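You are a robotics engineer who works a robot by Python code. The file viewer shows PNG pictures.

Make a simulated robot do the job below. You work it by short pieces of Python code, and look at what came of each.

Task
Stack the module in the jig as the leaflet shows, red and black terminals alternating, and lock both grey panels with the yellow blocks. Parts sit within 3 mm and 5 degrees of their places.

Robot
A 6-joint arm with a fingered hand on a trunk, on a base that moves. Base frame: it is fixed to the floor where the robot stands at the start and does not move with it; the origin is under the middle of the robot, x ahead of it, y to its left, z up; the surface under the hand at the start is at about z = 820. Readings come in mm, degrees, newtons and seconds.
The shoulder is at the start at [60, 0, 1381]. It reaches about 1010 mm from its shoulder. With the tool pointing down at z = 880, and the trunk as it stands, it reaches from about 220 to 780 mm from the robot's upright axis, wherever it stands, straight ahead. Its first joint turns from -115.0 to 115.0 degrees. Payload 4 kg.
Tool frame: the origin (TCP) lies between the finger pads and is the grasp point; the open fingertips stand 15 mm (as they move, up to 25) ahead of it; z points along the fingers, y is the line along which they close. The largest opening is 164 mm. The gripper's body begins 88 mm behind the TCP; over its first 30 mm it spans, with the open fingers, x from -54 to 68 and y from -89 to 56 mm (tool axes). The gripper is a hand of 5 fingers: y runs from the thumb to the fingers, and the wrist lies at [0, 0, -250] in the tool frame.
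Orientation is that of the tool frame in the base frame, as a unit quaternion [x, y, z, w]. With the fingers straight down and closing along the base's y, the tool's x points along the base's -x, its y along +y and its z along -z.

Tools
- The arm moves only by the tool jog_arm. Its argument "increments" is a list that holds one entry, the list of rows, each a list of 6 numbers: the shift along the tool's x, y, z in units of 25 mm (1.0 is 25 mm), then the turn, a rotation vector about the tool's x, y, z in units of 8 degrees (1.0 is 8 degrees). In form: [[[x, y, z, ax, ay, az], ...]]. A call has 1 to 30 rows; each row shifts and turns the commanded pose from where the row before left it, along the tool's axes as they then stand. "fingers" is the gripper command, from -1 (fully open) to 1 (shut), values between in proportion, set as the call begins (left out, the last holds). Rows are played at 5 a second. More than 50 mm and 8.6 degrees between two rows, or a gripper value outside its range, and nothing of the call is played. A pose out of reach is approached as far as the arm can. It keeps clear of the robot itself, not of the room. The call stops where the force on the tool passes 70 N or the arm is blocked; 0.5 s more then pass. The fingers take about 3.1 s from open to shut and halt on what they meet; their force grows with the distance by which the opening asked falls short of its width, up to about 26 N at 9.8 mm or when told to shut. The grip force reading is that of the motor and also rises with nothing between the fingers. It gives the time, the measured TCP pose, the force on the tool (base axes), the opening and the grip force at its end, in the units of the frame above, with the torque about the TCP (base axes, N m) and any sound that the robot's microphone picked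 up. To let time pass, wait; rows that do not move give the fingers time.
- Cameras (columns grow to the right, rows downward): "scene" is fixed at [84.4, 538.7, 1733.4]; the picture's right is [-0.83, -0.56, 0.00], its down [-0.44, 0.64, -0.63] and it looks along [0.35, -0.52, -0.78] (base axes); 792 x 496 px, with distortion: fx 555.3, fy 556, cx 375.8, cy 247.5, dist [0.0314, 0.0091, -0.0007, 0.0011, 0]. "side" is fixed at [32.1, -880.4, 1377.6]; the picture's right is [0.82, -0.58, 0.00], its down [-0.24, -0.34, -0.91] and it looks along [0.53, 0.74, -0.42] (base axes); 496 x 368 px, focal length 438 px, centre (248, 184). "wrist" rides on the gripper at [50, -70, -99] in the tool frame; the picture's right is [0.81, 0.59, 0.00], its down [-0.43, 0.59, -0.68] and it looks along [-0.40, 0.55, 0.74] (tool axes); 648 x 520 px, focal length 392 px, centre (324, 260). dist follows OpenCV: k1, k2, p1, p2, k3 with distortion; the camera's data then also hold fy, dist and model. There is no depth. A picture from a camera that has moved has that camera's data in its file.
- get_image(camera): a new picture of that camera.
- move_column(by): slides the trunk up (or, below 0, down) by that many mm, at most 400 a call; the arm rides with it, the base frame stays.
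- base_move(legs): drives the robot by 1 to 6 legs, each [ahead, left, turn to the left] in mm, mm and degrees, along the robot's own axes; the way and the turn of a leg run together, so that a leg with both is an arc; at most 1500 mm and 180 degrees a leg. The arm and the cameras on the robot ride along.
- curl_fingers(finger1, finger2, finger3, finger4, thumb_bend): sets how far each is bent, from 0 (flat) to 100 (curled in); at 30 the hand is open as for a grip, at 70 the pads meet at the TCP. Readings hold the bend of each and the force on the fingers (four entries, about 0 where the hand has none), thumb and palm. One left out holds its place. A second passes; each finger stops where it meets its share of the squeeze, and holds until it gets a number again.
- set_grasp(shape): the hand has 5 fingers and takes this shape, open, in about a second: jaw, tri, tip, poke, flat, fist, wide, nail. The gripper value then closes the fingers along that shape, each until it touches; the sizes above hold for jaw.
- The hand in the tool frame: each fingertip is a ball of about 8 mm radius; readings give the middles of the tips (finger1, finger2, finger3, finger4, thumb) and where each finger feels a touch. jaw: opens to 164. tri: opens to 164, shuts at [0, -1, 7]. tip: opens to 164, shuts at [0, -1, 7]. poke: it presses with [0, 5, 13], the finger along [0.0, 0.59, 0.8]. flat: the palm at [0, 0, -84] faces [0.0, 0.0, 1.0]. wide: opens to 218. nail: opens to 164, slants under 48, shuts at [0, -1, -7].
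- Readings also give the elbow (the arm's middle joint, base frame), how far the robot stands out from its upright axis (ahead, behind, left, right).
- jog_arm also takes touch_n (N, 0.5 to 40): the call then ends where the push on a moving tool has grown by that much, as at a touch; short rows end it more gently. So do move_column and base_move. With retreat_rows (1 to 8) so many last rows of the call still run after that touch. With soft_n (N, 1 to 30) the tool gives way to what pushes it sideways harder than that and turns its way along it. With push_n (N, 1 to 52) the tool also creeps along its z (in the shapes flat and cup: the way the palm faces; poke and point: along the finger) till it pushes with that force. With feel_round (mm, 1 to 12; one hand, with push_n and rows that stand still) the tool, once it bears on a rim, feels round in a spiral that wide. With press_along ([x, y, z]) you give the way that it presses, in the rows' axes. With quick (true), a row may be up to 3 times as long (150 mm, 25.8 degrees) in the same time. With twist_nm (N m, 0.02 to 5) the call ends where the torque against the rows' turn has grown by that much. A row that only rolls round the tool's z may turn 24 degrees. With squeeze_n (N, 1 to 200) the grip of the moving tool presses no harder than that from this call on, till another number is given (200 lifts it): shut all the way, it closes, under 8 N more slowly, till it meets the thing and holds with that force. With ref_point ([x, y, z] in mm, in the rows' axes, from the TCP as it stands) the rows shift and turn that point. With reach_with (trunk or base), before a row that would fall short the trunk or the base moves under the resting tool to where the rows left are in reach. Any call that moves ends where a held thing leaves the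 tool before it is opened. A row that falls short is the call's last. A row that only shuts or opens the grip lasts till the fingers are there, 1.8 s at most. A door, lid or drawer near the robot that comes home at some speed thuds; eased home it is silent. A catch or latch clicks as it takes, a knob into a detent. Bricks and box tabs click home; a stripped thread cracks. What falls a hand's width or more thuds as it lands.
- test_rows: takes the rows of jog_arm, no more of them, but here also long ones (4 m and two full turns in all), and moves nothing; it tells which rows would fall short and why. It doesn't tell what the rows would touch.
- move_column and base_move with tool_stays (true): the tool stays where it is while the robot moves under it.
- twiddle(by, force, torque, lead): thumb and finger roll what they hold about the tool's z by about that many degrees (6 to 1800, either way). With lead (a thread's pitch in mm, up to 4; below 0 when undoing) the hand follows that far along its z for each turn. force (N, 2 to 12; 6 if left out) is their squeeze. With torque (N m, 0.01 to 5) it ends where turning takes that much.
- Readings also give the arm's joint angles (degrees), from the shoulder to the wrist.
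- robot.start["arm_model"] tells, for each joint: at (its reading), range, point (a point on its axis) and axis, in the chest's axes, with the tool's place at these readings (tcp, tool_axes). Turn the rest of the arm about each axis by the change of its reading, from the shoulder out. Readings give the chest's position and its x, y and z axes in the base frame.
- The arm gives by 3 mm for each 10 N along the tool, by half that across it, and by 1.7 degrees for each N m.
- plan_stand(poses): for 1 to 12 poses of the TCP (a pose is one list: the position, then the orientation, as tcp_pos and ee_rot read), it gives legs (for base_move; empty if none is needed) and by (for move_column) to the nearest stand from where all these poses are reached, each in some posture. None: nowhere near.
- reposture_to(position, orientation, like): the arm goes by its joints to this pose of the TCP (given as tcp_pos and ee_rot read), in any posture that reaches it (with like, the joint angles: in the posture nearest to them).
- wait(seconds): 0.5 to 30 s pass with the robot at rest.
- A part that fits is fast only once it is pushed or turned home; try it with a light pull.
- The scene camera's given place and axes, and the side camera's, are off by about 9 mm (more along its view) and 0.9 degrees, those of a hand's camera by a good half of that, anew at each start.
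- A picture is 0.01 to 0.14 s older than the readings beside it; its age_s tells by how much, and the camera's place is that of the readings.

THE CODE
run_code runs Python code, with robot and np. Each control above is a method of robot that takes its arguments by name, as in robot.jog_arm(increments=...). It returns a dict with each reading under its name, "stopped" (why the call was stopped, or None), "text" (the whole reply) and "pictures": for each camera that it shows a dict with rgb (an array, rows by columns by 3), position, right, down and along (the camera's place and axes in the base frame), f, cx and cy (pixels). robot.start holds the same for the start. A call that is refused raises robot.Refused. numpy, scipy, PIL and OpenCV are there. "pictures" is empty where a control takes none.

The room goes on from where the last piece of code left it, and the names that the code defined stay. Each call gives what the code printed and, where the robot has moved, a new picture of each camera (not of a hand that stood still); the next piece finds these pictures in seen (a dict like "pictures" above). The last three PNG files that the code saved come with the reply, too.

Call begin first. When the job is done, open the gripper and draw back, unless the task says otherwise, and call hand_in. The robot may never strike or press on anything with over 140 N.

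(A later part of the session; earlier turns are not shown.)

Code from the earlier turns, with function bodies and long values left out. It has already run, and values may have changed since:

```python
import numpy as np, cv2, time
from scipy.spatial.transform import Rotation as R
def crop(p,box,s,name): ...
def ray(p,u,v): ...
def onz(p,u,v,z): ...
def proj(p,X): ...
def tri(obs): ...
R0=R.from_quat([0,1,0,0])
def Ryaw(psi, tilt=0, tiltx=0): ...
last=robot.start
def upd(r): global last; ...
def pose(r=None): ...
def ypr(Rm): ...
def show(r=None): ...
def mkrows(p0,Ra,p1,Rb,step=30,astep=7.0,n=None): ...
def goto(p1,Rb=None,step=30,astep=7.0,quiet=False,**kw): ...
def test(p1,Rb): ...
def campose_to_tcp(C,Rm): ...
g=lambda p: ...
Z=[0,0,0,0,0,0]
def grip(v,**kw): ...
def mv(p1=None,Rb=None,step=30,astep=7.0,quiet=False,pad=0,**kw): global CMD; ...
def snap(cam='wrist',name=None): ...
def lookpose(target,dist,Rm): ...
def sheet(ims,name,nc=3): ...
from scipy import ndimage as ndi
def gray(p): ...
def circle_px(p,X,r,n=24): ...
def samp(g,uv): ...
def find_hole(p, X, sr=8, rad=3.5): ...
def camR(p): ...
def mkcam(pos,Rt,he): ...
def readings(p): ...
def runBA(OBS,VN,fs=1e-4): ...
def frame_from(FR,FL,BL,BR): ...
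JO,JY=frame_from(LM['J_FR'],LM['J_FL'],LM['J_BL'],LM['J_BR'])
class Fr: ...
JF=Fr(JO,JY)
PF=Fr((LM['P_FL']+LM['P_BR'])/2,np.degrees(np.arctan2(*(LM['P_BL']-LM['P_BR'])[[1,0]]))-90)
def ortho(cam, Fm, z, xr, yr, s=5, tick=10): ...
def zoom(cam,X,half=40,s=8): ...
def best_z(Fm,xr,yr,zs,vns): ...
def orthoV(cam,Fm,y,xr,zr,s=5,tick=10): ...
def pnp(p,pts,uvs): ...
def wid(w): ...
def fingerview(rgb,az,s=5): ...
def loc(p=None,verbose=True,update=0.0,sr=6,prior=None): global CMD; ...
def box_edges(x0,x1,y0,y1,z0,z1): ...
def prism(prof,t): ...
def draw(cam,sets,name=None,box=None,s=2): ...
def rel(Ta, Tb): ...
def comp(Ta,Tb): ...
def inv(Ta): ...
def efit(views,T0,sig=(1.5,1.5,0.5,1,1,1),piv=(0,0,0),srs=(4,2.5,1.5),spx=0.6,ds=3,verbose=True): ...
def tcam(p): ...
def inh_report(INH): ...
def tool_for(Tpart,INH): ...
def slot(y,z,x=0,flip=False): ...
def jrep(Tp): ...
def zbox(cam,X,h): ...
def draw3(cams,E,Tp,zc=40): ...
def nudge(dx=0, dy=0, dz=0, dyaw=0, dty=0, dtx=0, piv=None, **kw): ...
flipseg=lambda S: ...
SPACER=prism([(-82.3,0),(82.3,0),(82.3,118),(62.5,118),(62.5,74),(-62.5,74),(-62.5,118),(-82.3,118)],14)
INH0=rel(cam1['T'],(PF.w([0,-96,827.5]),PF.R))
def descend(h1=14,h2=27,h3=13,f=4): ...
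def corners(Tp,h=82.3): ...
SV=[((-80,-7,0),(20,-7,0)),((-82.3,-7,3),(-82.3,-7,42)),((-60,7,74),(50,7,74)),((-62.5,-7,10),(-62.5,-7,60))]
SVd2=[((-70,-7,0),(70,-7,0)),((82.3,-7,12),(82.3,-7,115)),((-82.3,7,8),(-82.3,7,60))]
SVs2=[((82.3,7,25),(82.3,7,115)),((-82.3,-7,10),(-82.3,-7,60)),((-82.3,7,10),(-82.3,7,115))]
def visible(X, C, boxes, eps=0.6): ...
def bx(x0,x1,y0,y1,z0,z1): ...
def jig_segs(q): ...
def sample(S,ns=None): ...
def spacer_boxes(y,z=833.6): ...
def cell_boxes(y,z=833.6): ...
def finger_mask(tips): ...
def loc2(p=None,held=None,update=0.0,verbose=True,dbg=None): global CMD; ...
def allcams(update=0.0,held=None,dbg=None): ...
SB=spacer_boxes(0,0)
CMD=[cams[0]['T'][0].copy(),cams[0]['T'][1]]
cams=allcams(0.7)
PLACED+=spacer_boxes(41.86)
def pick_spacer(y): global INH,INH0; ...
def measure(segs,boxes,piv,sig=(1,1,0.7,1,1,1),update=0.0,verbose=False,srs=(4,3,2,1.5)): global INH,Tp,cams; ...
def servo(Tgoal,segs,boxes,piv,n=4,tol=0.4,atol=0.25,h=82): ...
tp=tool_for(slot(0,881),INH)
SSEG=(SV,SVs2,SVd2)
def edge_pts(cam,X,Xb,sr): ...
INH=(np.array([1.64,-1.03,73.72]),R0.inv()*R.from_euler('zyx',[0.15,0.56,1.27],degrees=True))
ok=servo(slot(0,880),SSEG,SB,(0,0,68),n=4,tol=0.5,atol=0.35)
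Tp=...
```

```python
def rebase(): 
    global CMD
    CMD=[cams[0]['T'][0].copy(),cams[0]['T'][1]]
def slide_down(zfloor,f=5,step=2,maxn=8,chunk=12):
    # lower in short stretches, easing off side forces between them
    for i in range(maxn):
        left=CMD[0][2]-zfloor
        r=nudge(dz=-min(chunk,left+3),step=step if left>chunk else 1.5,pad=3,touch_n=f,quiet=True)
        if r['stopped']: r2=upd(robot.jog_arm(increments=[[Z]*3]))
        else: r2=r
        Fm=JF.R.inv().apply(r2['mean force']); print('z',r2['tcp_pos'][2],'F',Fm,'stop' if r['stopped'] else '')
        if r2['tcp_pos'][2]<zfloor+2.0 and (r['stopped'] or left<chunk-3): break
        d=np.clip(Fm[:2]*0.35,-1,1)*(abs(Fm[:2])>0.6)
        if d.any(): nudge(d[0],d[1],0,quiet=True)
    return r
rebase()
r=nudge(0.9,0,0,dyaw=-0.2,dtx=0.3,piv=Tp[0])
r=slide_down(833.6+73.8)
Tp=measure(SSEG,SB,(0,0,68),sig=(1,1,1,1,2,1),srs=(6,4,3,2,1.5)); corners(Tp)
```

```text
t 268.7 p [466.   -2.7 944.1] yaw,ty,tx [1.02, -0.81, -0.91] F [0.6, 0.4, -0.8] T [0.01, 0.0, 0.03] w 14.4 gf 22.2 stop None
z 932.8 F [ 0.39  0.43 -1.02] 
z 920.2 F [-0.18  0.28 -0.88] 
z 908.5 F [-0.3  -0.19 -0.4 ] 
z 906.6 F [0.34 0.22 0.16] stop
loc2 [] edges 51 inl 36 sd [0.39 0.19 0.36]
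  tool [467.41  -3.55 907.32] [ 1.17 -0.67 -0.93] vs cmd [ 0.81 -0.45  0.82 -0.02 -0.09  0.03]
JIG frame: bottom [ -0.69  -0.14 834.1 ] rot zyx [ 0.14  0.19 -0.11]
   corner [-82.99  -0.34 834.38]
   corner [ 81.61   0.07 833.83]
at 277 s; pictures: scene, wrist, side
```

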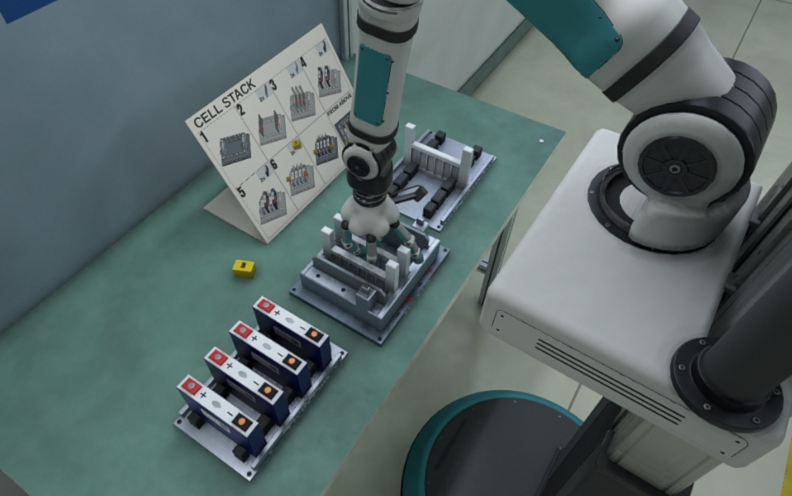

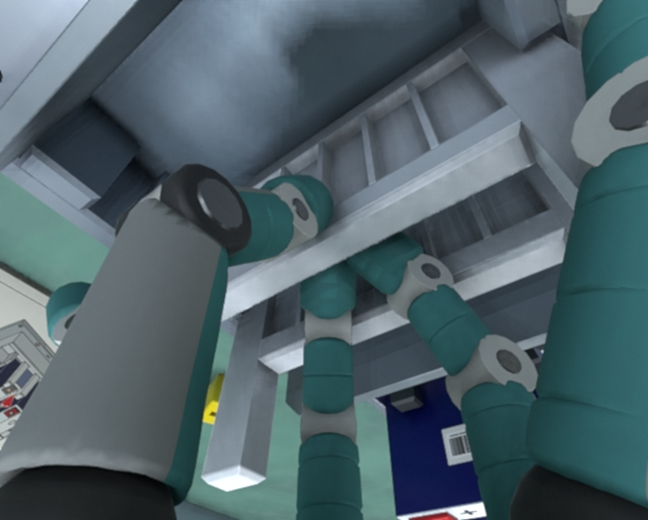

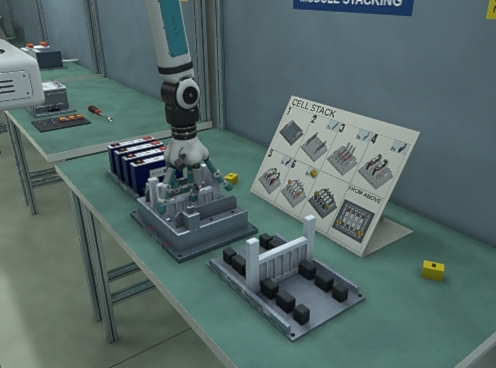

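```python
rebase()
r=grip(wid(22)); r=upd(robot.jog_arm(increments=[[Z]*2])); print(r['width'],r['touch'],r['mean force'])
r=nudge(dz=22,step=5,touch_n=6)
r=mv(JF.w([0,2,1000]),Ryaw(JY),step=15,pad=1)
PLACED+=spacer_boxes(0)
cam=loc2(update=0.7)
draw(cam,[(SPACER,slot(0,833.6),(255,0,0))],'c.png')
p=pick_spacer(0)
tp=tool_for(slot(-41.86,975),INH); r=mv(*tp,step=25,pad=2)
cam=loc2(update=0.7,held=(INH,SB))
tp=tool_for(slot(-41.86,881),INH); r=mv(*tp,step=12,pad=3)
ok=servo(slot(-41.86,880,x=0.1),SSEG,SB,(0,0,68),n=5,tol=0.5,atol=0.35); print(ok); corners(Tp)
draw3(cams,SPACER,Tp,50)
```

```text
21.2 [None, [20.6, 33.9, -2.3], None, None, None] [0.23, -0.98, 0.34]
t 280.1 p [466.6  -4.5 929.2] yaw,ty,tx [1.14, -0.58, -0.91] F [1.2, -0.3, -0.1] T [-0.01, 0.05, 0.03] w 21.2 gf 0.0 stop None
t 281.8 p [467.4  -5.2 999.8] yaw,ty,tx [1.15, 0.12, 0.11] F [0.2, -0.9, 0.5] T [0.01, 0.0, 0.03] w 21.2 gf 0.0 stop None
loc2 ['H_R2'] edges 126 inl 88 sd [0.27 0.26 0.27]
  tool [467.07  -5.   999.39] [1.08 0.12 0.07] vs cmd [-0.05 -0.61 -0.61  0.07  0.12 -0.28]
t 286.9 p [ 505.4 -319.2 1041.4] yaw,ty,tx [1.15, 0.12, 0.23] F [-0.2, 0.9, 0.2] T [0.0, 0.0, 0.0] w 30.1 gf 0.1 stop None
loc2 ['J_FR', 'H_R1', 'P_BL'] edges 88 inl 27 sd [0.4  0.37 0.36]
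  tool [ 505.06 -318.5  1040.99] [1.11 0.21 0.12] vs cmd [ 0.55 -0.23 -1.51  0.12  0.21 -0.23]
t 288.0 p [ 506.3 -319.2  962.3] yaw,ty,tx [1.49, -0.34, 0.23] F [-1.1, -0.2, -0.4] T [0.0, 0.01, 0.02] w 30.1 gf 0.1 stop None
loc2 ['J_BR', 'H_R1'] edges 101 inl 60 sd [0.35 0.4  0.38]
  tool [ 505.05 -317.9   962.29] [ 1.57 -0.13  0.25] vs cmd [ 0.53  0.37 -0.21  0.25 -0.13  0.23]
t 290.8 p [ 505.5 -319.   901.6] yaw,ty,tx [1.49, -0.34, 0.23] F [0.4, -0.8, 0.7] T [-0.03, -0.02, 0.0] w 30.1 gf 0.1 stop None
11.8 [0.1, 12.3, 12.9, 0.0, 23.8, 0.1] [[94.6, -32.1, 3.0], [7.4, 11.3, 6.0], [-7.0, 11.0, 5.4], [-93.0, -29.8, 3.5], [0.7, -12.8, 6.3]]
loc2 ['J_BR'] edges 61 inl 40 sd [0.39 0.5  0.41]
  tool [ 505.25 -318.09  902.46] [ 1.55 -0.23  0.2 ] vs cmd [ 0.74  0.18 -0.04  0.07 -0.16  0.09]
in hand: bottom [ 1.06 -2.31 74.95] top [ 0.77 -2.07  4.95] rot(zyx) [-0.2   0.24 -0.19]
t 295.4 p [ 505.5 -318.3  942.6] yaw,ty,tx [1.72, -0.46, 0.12] F [-0.6, -0.5, -0.2] T [0.0, 0.0, -0.03] w 12.0 gf 22.0 stop None
t 297.3 p [ 504.8 -319.  1051.3] yaw,ty,tx [1.49, -0.34, 0.35] F [-0.3, -0.2, -1.4] T [0.03, -0.02, -0.02] w 11.7 gf 21.4 stop None
[-0.16, -0.01, -0.16] 11.7 [0.0, 12.3, 12.5, 0.0, 24.5, 0.1]
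fit [-0.63  0.57  0.05 -0.15 -0.84 -0.32] sd [0.11 0.32 0.4  0.22 0.15 0.13]
    4/33:-0.19 9/13:-0.27 31/36:-0.00 14/16:0.02
in hand: bottom [ 0.68 -2.93 73.89] top [ 1.42 -2.5   3.9 ] rot(zyx) [-0.52 -0.61 -0.35]
t 300.7 p [ 468.8  -45.3 1048. ] yaw,ty,tx [1.95, 0.47, 0.45] F [0.8, 0.0, -1.3] T [-0.02, -0.01, -0.02] w 11.6 gf 22.3 stop None
loc2 ['J_BR', 'H_R2'] edges 111 inl 88 sd [0.31 0.27 0.35]
  tool [ 469.05  -45.19 1048.48] [1.98 0.47 0.47] vs cmd [-0.49  0.53 -0.42  0.15 -0.15  0.1 ]
t 303.1 p [471.  -47.2 954.2] yaw,ty,tx [2.06, 0.35, 0.57] F [0.3, -0.2, -0.6] T [-0.02, 0.0, 0.0] w 11.5 gf 21.9 stop None
loc2 ['J_BR', 'H_R1', 'H_R2'] edges 78 inl 72 sd [0.13 0.12 0.22]
  tool [469.67 -46.68 954.75] [1.99 0.48 0.47] vs cmd [ 0.12 -0.97 -0.14  0.14 -0.14  0.12]
JIG frame: bottom [  0.3  -41.94 880.37] rot zyx [-0.17  0.03  0.46]
True
   corner [-82.   -41.69 880.42]
   corner [ 82.6  -42.19 880.33]
at 303 s; pictures: scene, wrist, side, c.png, a.png, b.png
```

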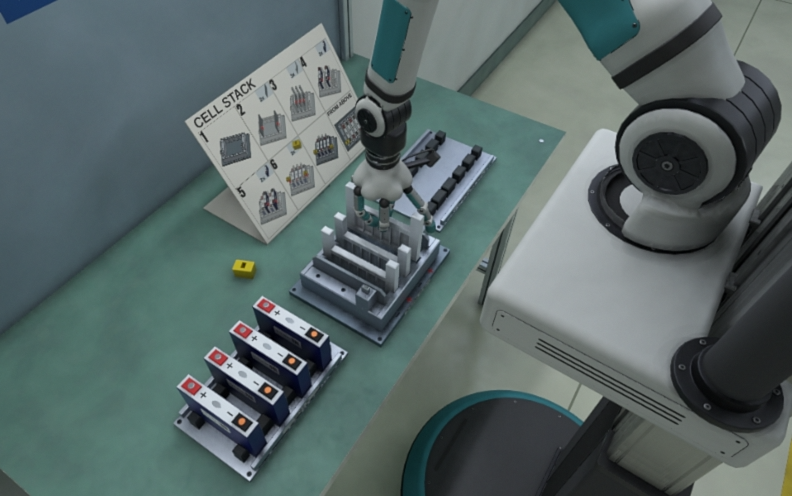

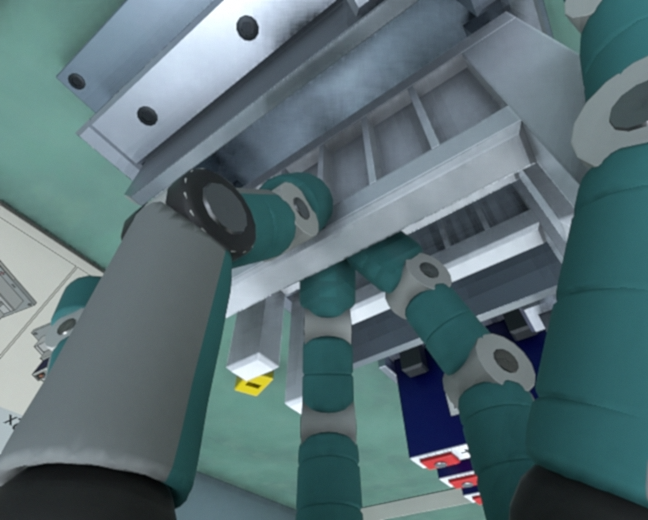

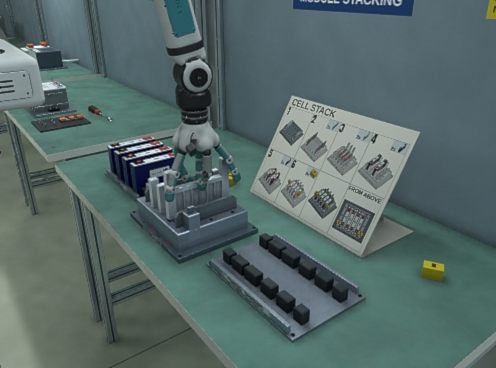

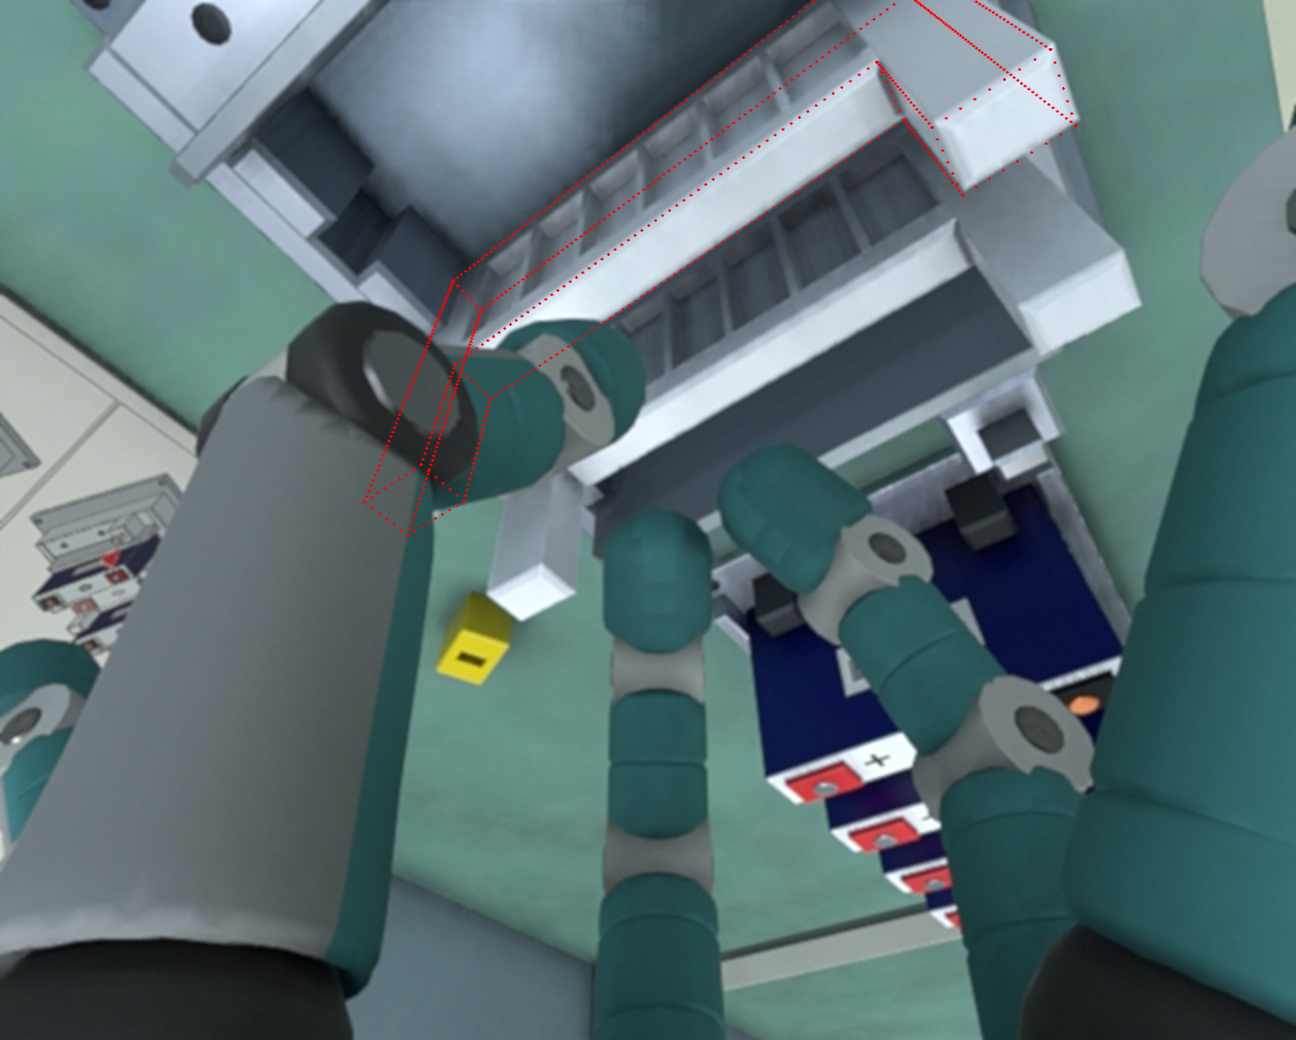

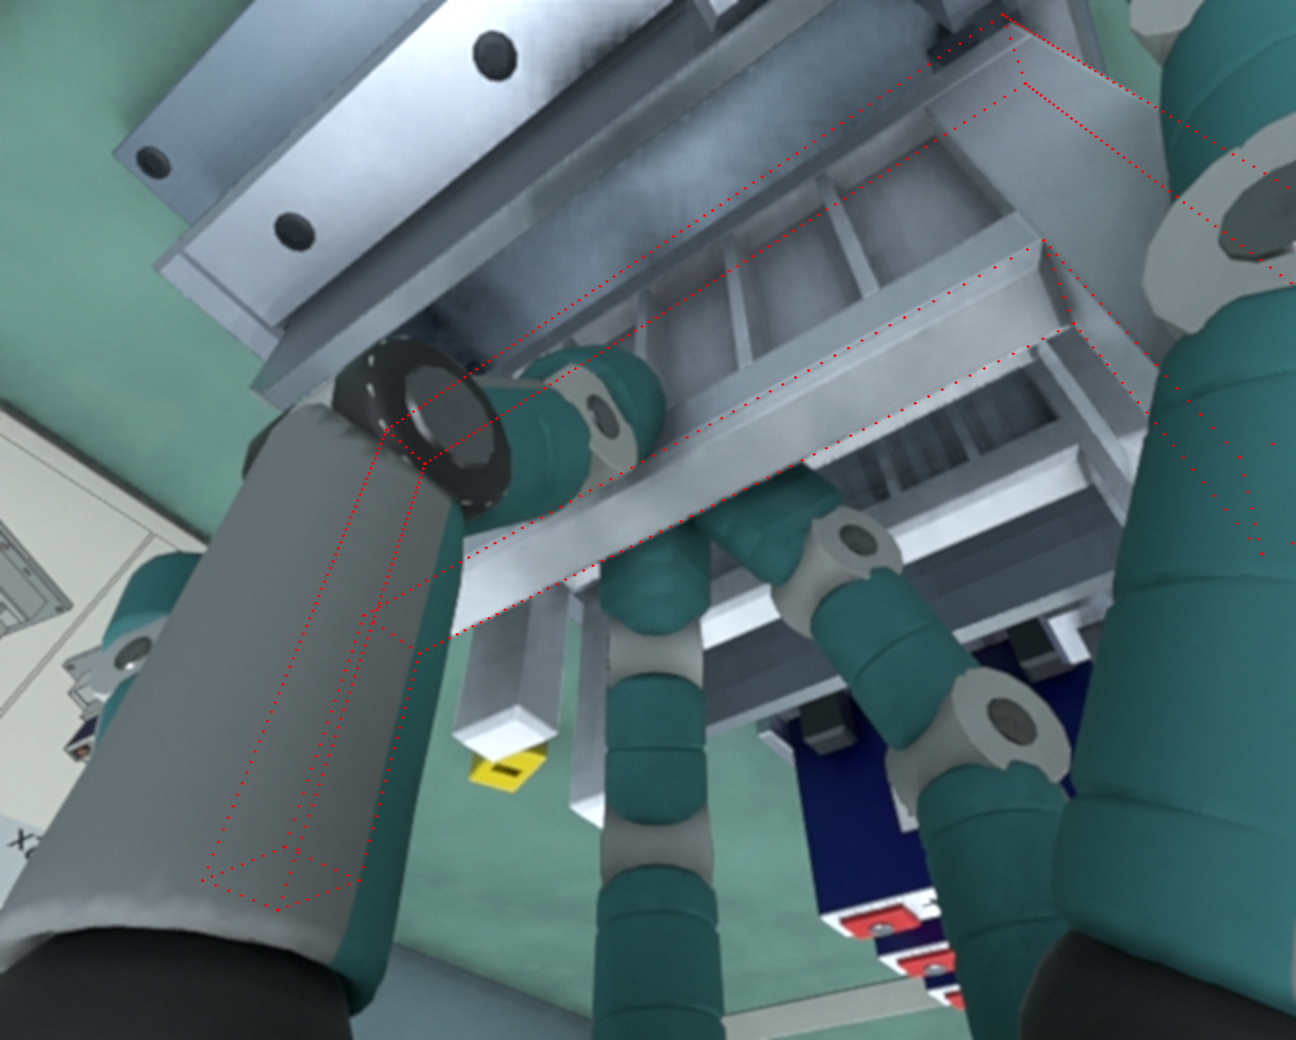

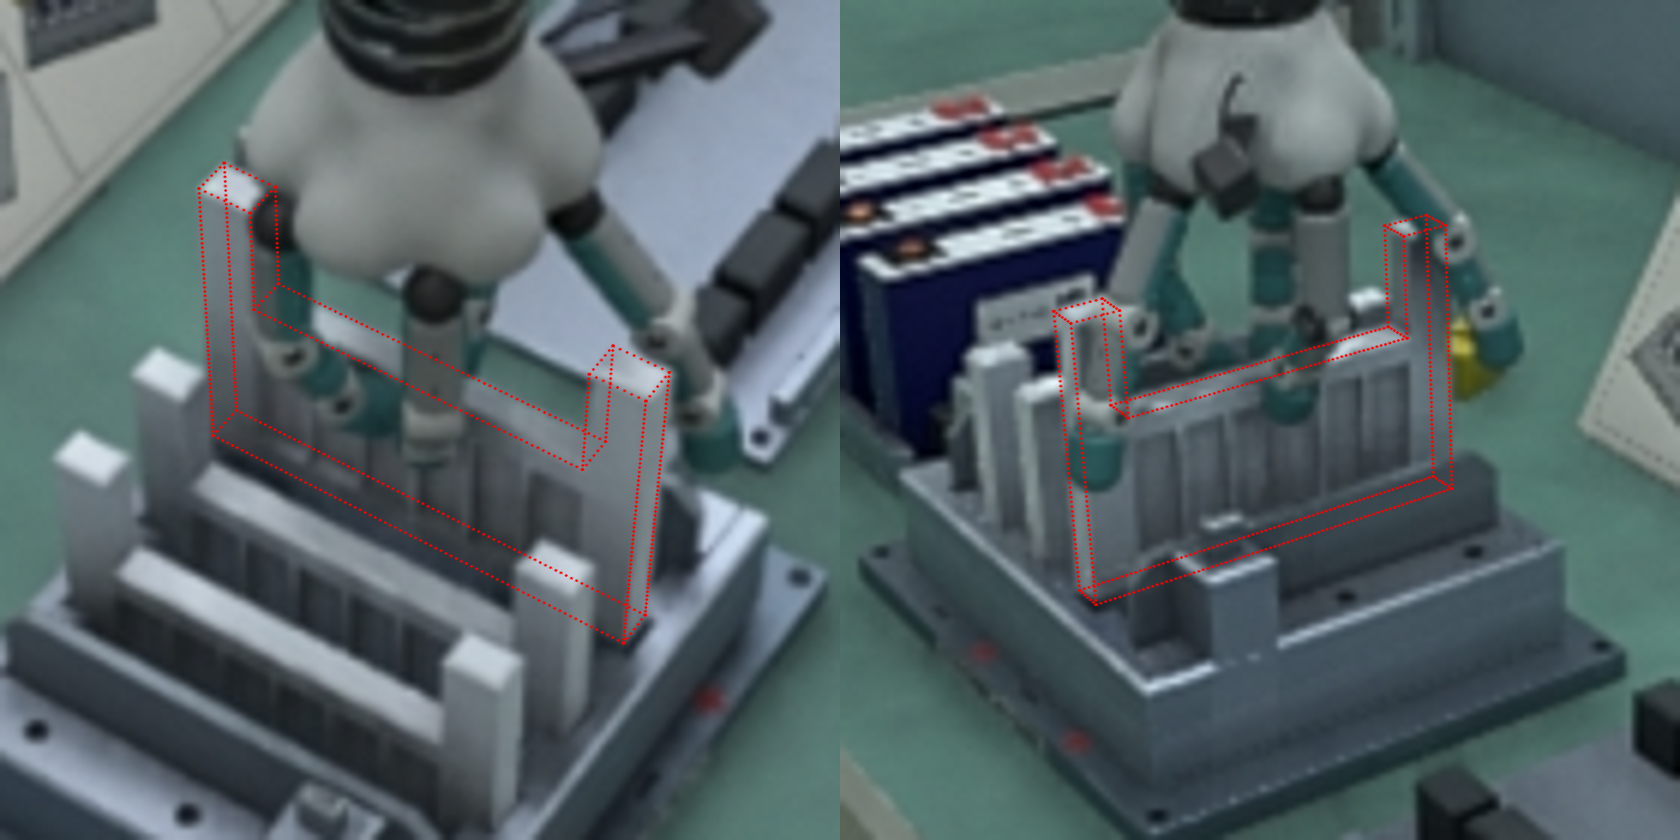

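```python
def escore(views,Tq):
    tot=0;n=0
    for cam,segs in views:
        for a,b in segs:
            a=np.array(a,float);b=np.array(b,float);k=max(2,int(np.linalg.norm(b-a)/3))
            A=np.linspace(a,b,k);B=A+(b-a)/np.linalg.norm(b-a)
            Aw=Tq[0]+Tq[1].apply(A); m=edge_pts(cam,Aw,Tq[0]+Tq[1].apply(B),1.5)
            e=((proj(cam,Aw)-m[0])*m[1]).sum(1)
            tot+=(np.exp(-(e/0.5)**2)*m[2]).sum();n+=k
    return tot/n
def measure(segs,boxes,piv,sig=(1,1,0.7,1,1,1),update=0.0,verbose=False,srs=(4,3,2,1.5),tilts=(0,-2.5,2.5),new=True):
    global INH,cams,Tp
    if new: cams=allcams(update,held=(INH,boxes))
    V=[(c,s) for c,s in zip(cams,segs) if s]; T0=comp(cams[0]['T'],INH); pv=np.array(piv,float); out=[]
    for t in tilts:
        dR=R.from_euler('x',t,degrees=True)
        Tq=efit(V,comp(T0,(pv-dR.apply(pv),dR)),sig=sig,piv=piv,srs=srs,verbose=verbose)
        out.append((escore(V,Tq),Tq))
    print('scores',['%.2f/%.1f'%(s,JF.l(t[0])[1]) for s,t in out])
    Tp=max(out,key=lambda o:o[0]-(0.0 if o is out[0] else 0.02))[1]; jrep(Tp)
    INH=rel(cams[0]['T'],Tp)
    return Tp
SVd3=[((82.3,-7,35),(82.3,-7,115)),((-82.3,7,8),(-82.3,7,60)),((-62,-7,10),(-62,-7,60)),((62,-7,30),(62,-7,60))]
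SSEG=(SV,SVs2,SVd3)
Tp=measure(SSEG,SB,(0,0,68),tilts=(0,2,4,6),verbose=True); inh_report(INH); corners(Tp)
draw3(cams,SPACER,Tp,50)
```

```text
loc2 ['J_BR', 'H_R1', 'H_R2'] edges 79 inl 73 sd [0.12 0.12 0.22]
  tool [469.67 -46.69 954.74] [1.99 0.48 0.47] vs cmd [ 0.12 -0.97 -0.16  0.14 -0.14  0.11]
fit [ 0.03  0.01 -0.01 -0.04  0.05  0.  ] sd [0.11 0.26 0.34 0.17 0.14 0.11]
    6/33:-0.13 11/13:-0.39 31/36:-0.00 10/16:0.09
    23/30:0.33 13/16:-0.45 17/35:-0.51
    20/26:-0.48 16/17:0.13 13/16:0.14 10/10:-0.38
fit [ 0.25 -0.21  0.37  0.25  0.92  0.54] sd [0.1  0.23 0.32 0.12 0.1  0.07]
    31/33:0.02 13/13:-0.04 31/36:0.02 13/16:-0.01
    25/30:0.17 16/16:-0.41 17/35:-0.41
    13/26:-0.55 16/17:-0.09 13/16:-0.02 0/10:-0.68
fit [ 0.4  -0.67  1.16  1.56  1.72  0.88] sd [0.11 0.27 0.4  0.14 0.12 0.09]
    27/33:0.09 6/13:0.71 30/36:0.04 14/16:-0.06
    26/30:0.03 16/16:-0.47 22/35:-0.36
    7/26:-0.87 9/17:-0.47 11/16:-0.17 0/10:-1.02
fit [ 0.42 -0.71  1.3  -0.37  1.73  0.85] sd [0.11 0.25 0.4  0.14 0.11 0.09]
    28/33:0.05 7/13:0.45 31/36:0.04 13/16:-0.06
    26/30:0.03 16/16:-0.46 22/35:-0.36
    7/26:-0.88 10/17:-0.45 11/16:-0.15 0/10:-1.00
scores ['0.48/-42.0', '0.63/-39.5', '0.50/-36.1', '0.50/-36.1']
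JIG frame: bottom [ -0.53 -39.49 880.8 ] rot zyx [0.37 0.95 2.71]
in hand: bottom [ 1.46  0.25 73.96] top [ 0.91 -2.48  4.01] rot(zyx) [-0.25  0.45  2.23]
   corner [-82.82 -40.08 882.14]
   corner [ 81.76 -38.9  879.47]
at 303 s; pictures: a.png, b.png
```

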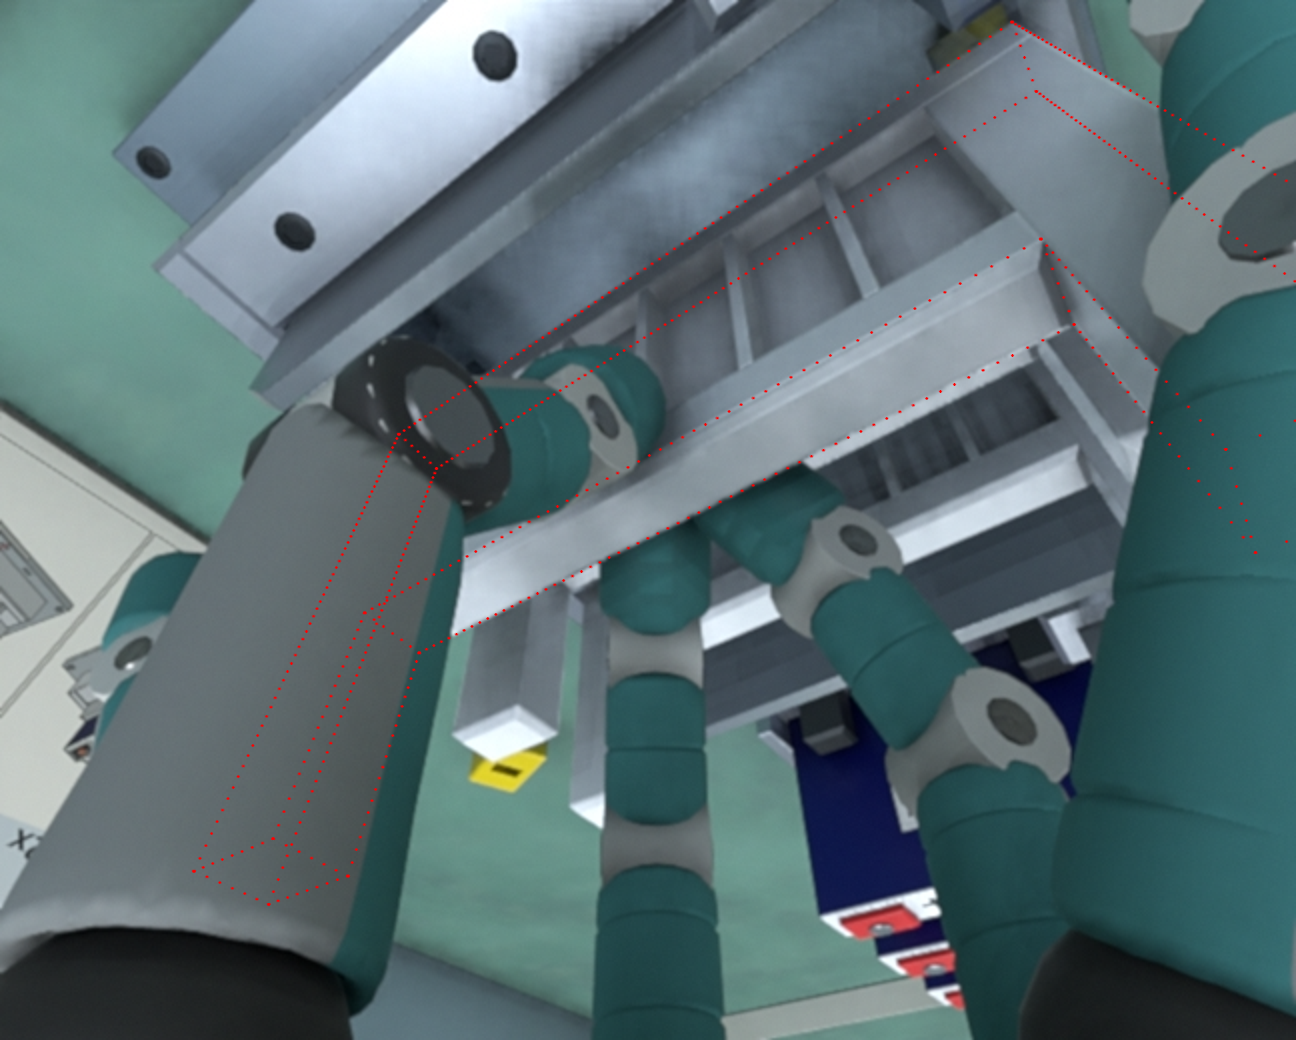

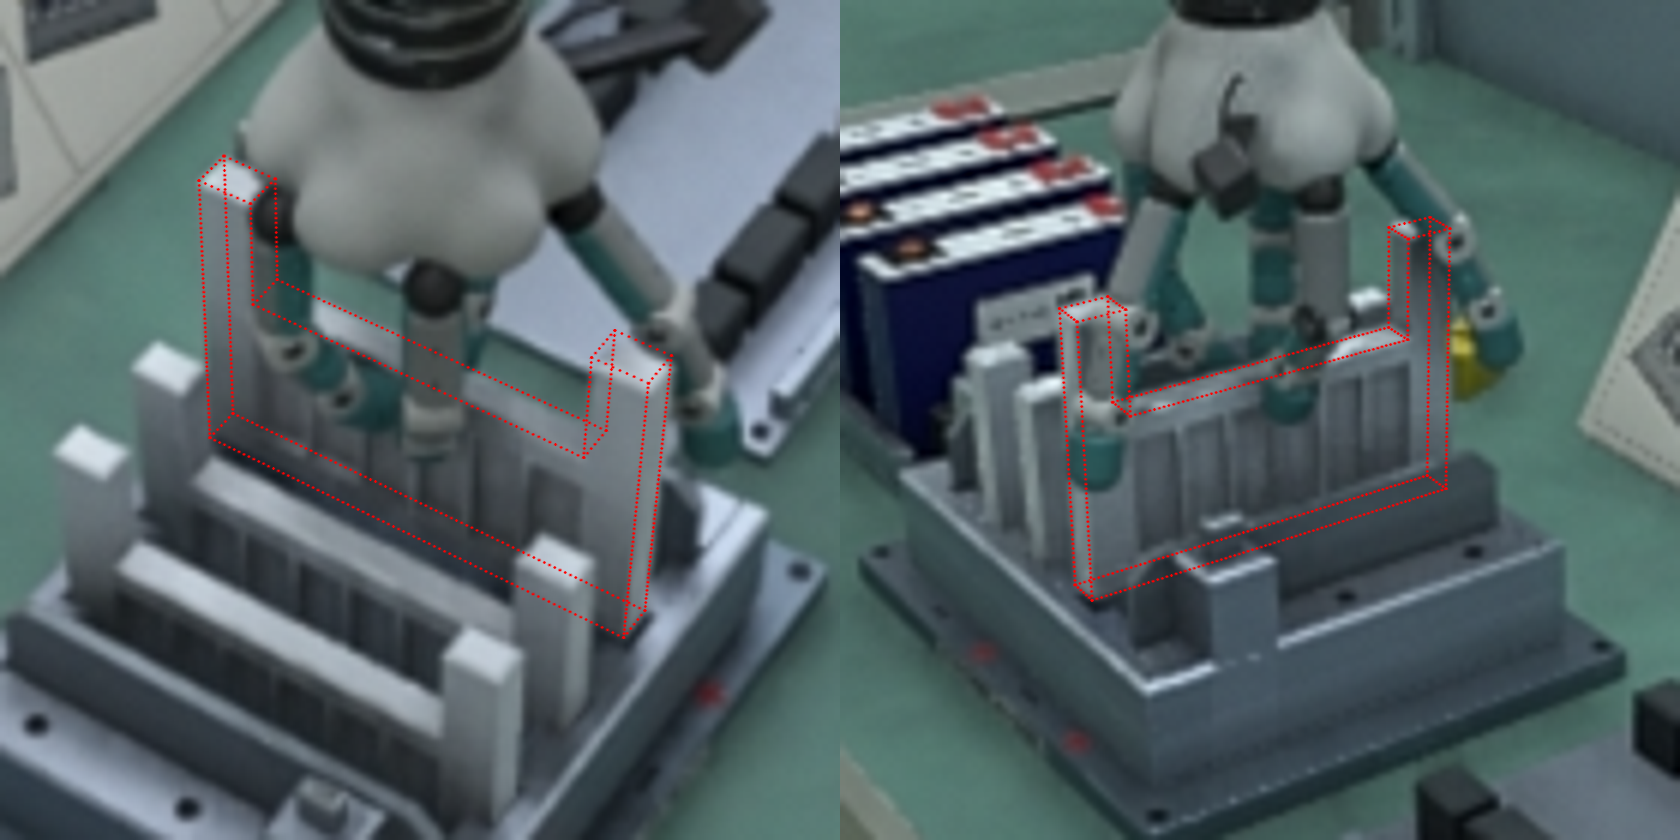

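```python
ok=servo(slot(-41.86,880,x=0.1),SSEG,SB,(0,0,68),n=5,tol=0.5,atol=0.35); print(ok); corners(Tp)
if ok:
    r=nudge(dz=-10,step=1.5,pad=3,touch_n=6); print(r.get('mean force'))
    Tp=measure(SSEG,SB,(0,0,68),sig=(1,1,1,1,2,1),srs=(5,4,3,2,1.5)); corners(Tp)
draw3(cams,SPACER,Tp,50)
```

```text
loc2 ['J_BR', 'H_R1', 'H_R2'] edges 82 inl 74 sd [0.12 0.12 0.21]
  tool [469.67 -46.69 954.74] [1.99 0.48 0.47] vs cmd [ 0.13 -0.97 -0.16  0.14 -0.14  0.11]
scores ['0.62/-39.5', '0.49/-41.9', '0.49/-36.2']
JIG frame: bottom [ -0.5  -39.54 880.94] rot zyx [0.35 0.94 2.77]
loc2 ['J_BR', 'H_R1', 'H_R2'] edges 87 inl 78 sd [0.12 0.12 0.24]
  tool [469.11 -46.72 953.96] [ 1.51 -0.22 -1.55] vs cmd [ 0.17 -1.15  0.03  0.03  0.14  0.02]
scores ['0.64/-42.5', '0.53/-44.5', '0.53/-39.1']
JIG frame: bottom [ -0.33 -42.54 880.73] rot zyx [0.39 0.35 0.79]
loc2 ['J_BR', 'H_R1', 'H_R2'] edges 84 inl 79 sd [0.12 0.12 0.23]
  tool [469.14 -45.49 953.32] [ 0.92 -0.56 -2.2 ] vs cmd [ 0.21 -1.02  0.15 -0.18  0.06 -0.25]
scores ['0.65/-42.1', '0.53/-44.3', '0.55/-38.8']
JIG frame: bottom [  0.18 -42.14 880.14] rot zyx [-0.25 -0.01  0.14]
True
   corner [-82.12 -41.78 880.13]
   corner [ 82.48 -42.5  880.16]
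t 308.4 p [467.1 -45.  944.5] yaw,ty,tx [1.02, -0.71, -2.29] F [-2.4, 0.3, 0.7] T [-0.01, 0.0, -0.01] w 11.7 gf 22.1 stop stopped in row 9: the force on the tool changed by as much as was asked; the commanded pose now lies on the row's line, as far along as the tool got
[-5.27, -0.29, 3.82]
loc2 ['J_BR', 'H_R1', 'H_R2'] edges 83 inl 78 sd [0.12 0.11 0.25]
  tool [467.09 -44.54 945.11] [ 0.92 -0.57 -2.32] vs cmd [-0.01  0.46  0.61 -0.03  0.13 -0.1 ]
scores ['0.63/-42.1', '0.63/-42.1', '0.56/-38.5']
JIG frame: bottom [  0.67 -42.12 872.5 ] rot zyx [-0.2  -2.32 -0.44]
   corner [-81.56 -41.86 869.16]
   corner [ 82.9  -42.38 875.83]
at 308 s; pictures: scene, wrist, side, a.png, b.png
```

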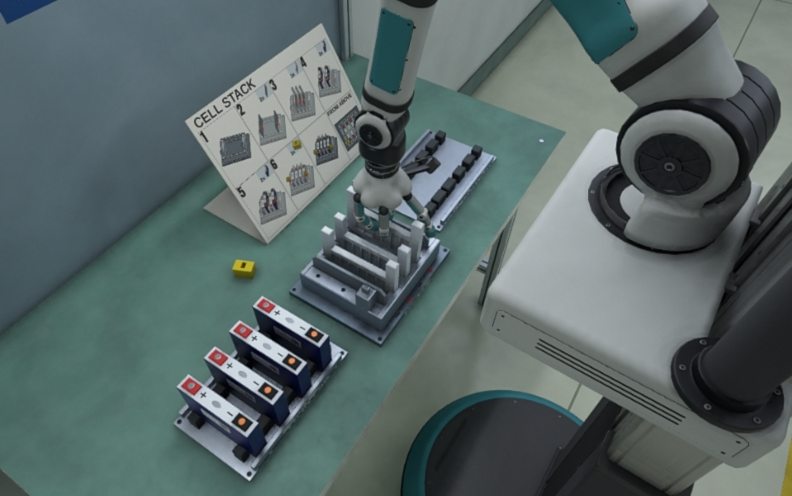

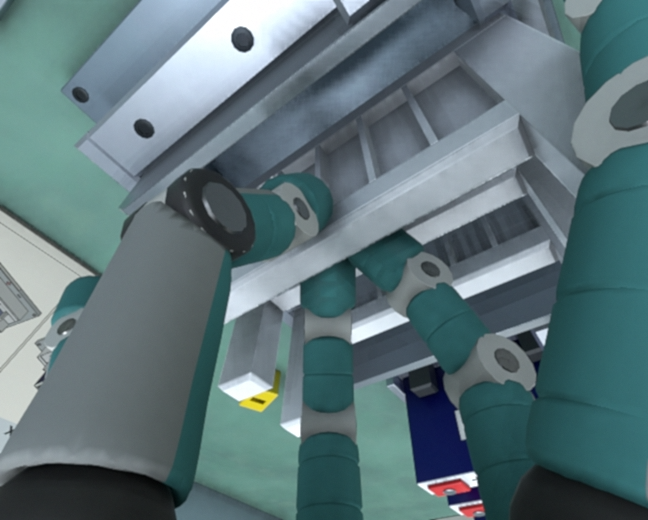

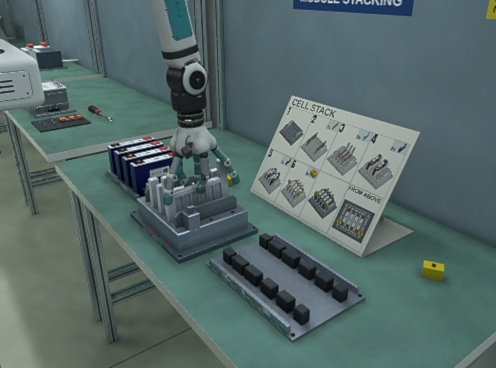

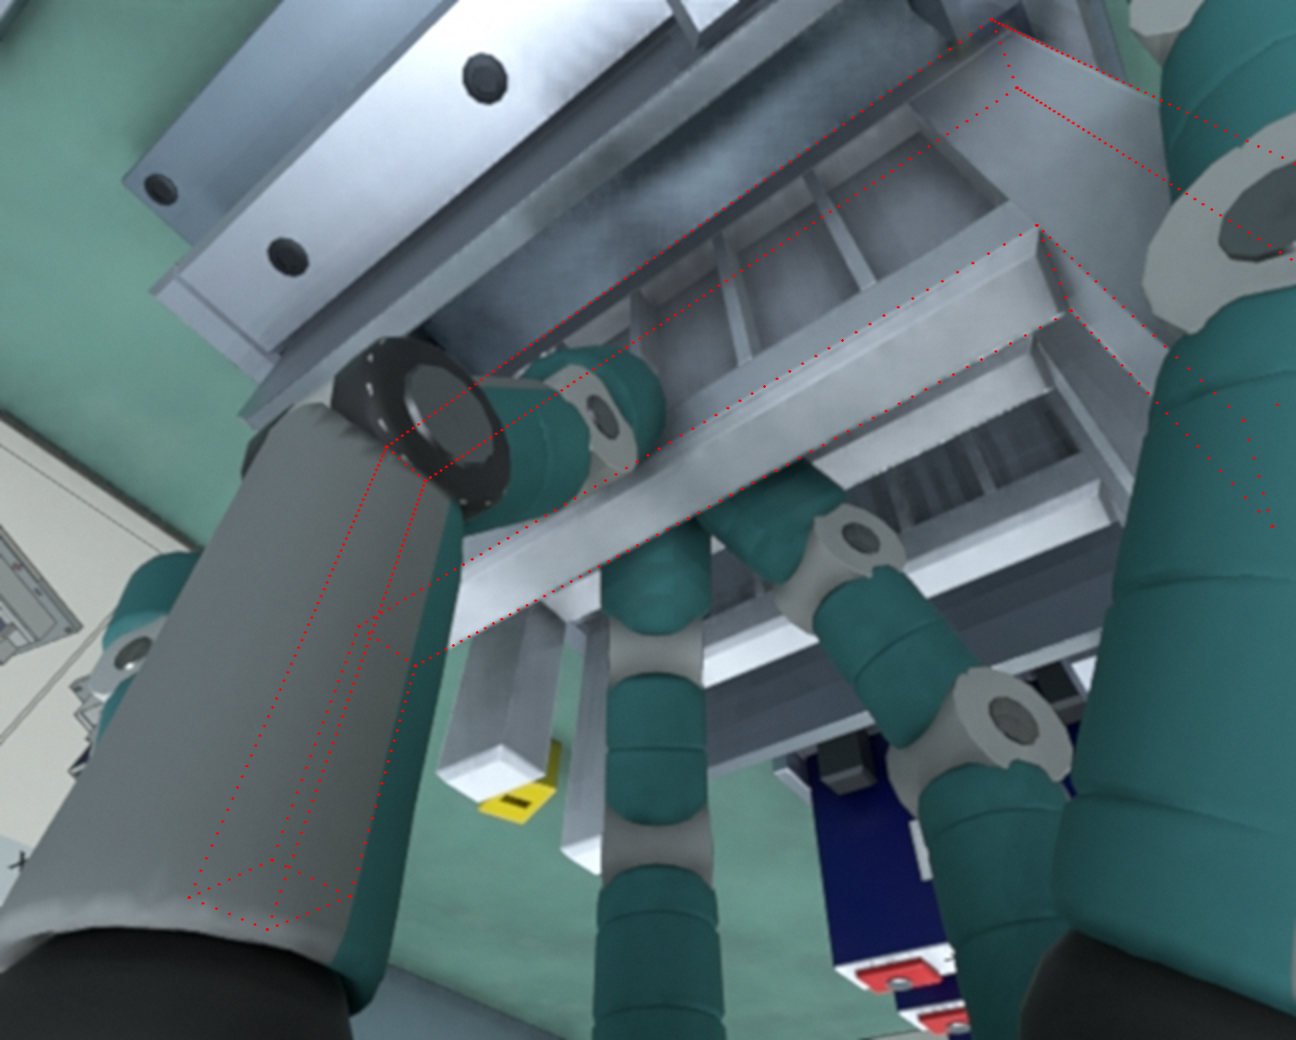

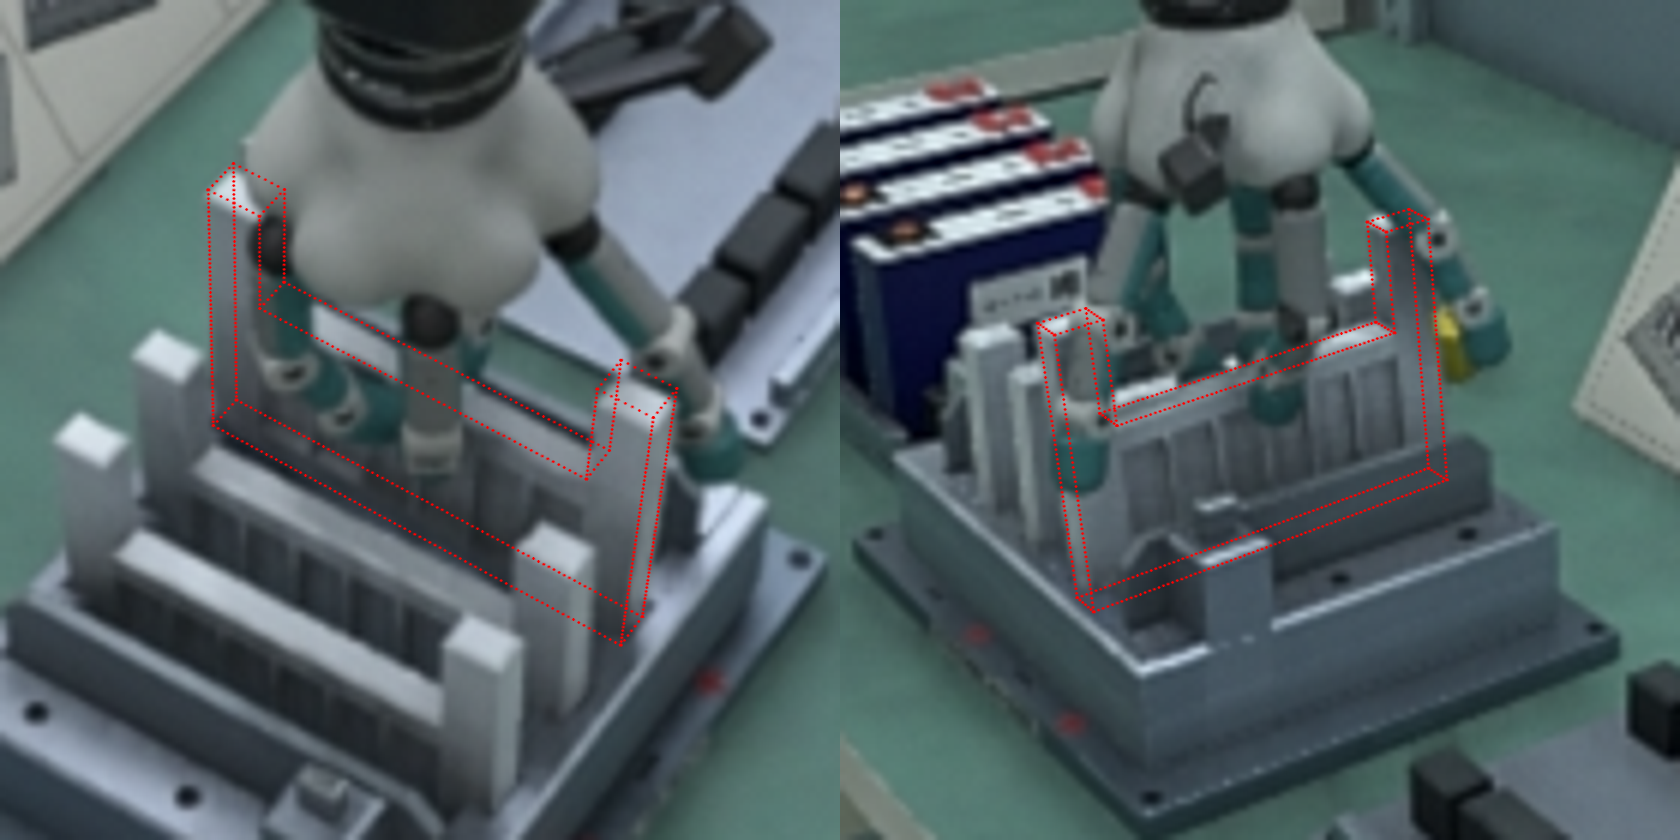

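```python
r=nudge(-1.0,0.3,3.0,dyaw=0.25,pad=3); print(r.get('mean force'))
Tp=measure(SSEG,SB,(0,0,68),sig=(1,1,1,1,2,1),srs=(5,4,3,2,1.5),update=1.0); corners(Tp)
```

```text
t 309.3 p [466.5 -45.2 948.5] yaw,ty,tx [1.02, -0.71, -2.17] F [0.9, -0.6, -0.7] T [0.04, -0.01, 0.01] w 11.6 gf 21.8 stop None
[0.18, -0.13, -0.7]
loc2 ['J_BR', 'H_R1', 'H_R2'] edges 86 inl 79 sd [0.12 0.11 0.24]
  tool [466.75 -44.3  948.43] [ 0.95 -0.63 -2.26] vs cmd [ 0.66  0.42  0.93  0.02  0.07 -0.32]
scores ['0.65/-41.7', '0.54/-43.6', '0.56/-38.3']
JIG frame: bottom [ -0.95 -41.65 875.72] rot zyx [ 0.07 -1.02 -0.29]
   corner [-83.23 -41.76 874.26]
   corner [ 81.34 -41.54 877.18]
at 309 s; pictures: scene, wrist, side
```

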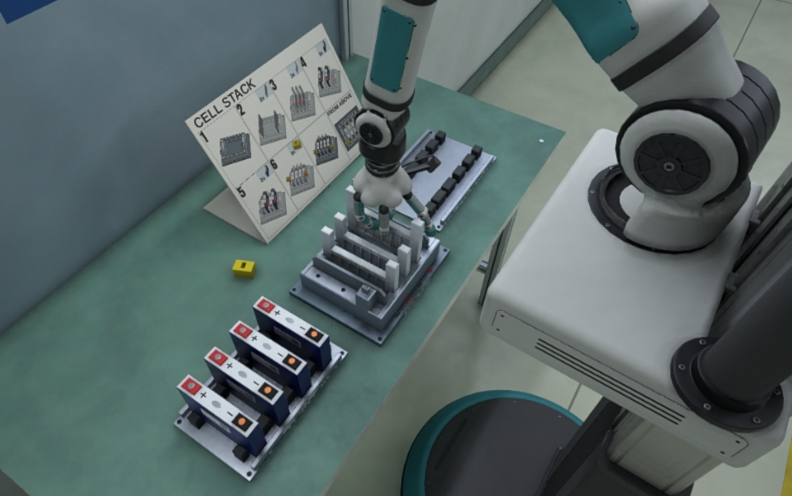

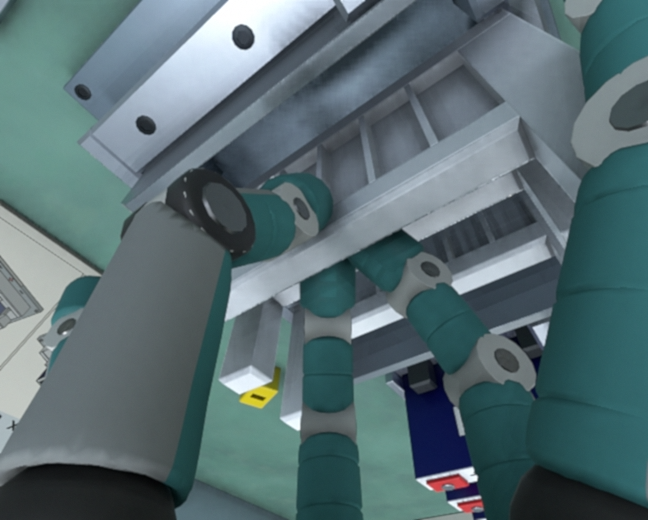

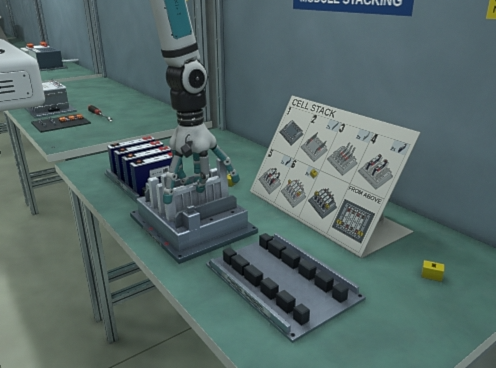

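```python
r=nudge(0.2,-0.1,-4,dty=0.9,piv=Tp[0],step=1,pad=3); print(r.get('mean force'))
Tp=measure(SSEG,SB,(0,0,68),sig=(1,1,1,1,2,1),srs=(5,4,3,2,1.5)); corners(Tp)
zc=[JF.l(comp(Tp,(np.array([e,0,0.]),R.identity()))[0])[2] for e in(-82,82)]
if max(zc)<874:
    r=slide_down(833.6+73.5)
    Tp=measure(SSEG,SB,(0,0,68),sig=(1,1,1,1,2,1),srs=(5,4,3,2,1.5)); corners(Tp); print(last['touch'])
```

```text
t 311.0 p [468.  -44.4 943.5] yaw,ty,tx [1.03, 0.1, -2.06] F [-0.2, -0.5, -0.5] T [-0.06, 0.01, 0.02] w 11.7 gf 21.9 stop None
[0.07, -0.32, -0.27]
loc2 ['J_BR', 'H_R1', 'H_R2'] edges 82 inl 76 sd [0.12 0.1  0.24]
  tool [468.27 -44.41 943.98] [ 0.96  0.21 -2.16] vs cmd [ 0.17 -0.04 -0.44  0.13 -0.06 -0.02]
scores ['0.65/-41.6', '0.52/-43.7', '0.60/-38.1']
JIG frame: bottom [ -1.03 -41.6  871.17] rot zyx [ 0.06  0.26 -0.21]
   corner [-83.33 -41.69 871.54]
   corner [ 81.27 -41.51 870.79]
z 932.3 F [ 0.16 -0.32 -0.59] 
z 923.8 F [ 0.78 -2.16 -0.4 ] stop
z 912.5 F [ 0.45 -3.19  1.94] 
z 907.3 F [0.47 0.12 0.28] stop
loc2 ['J_BR', 'H_R1'] edges 78 inl 71 sd [0.14 0.06 0.33]
  tool [468.32 -45.75 907.14] [ 1.05  0.13 -2.09] vs cmd [-0.48  1.15 -0.16  0.09  0.03  0.02]
scores ['0.51/-45.1', '0.51/-45.0', '0.43/-38.3']
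JIG frame: bottom [ -0.32 -45.1  835.34] rot zyx [ 0.01  0.08 -1.78]
   corner [-82.62 -45.11 835.45]
   corner [ 81.98 -45.09 835.23]
[None, [8.6, 4.9, 6.3], [-8.9, 5.8, 6.1], None, [-1.0, -8.9, 6.4]]
at 321 s; pictures: scene, wrist, side
```

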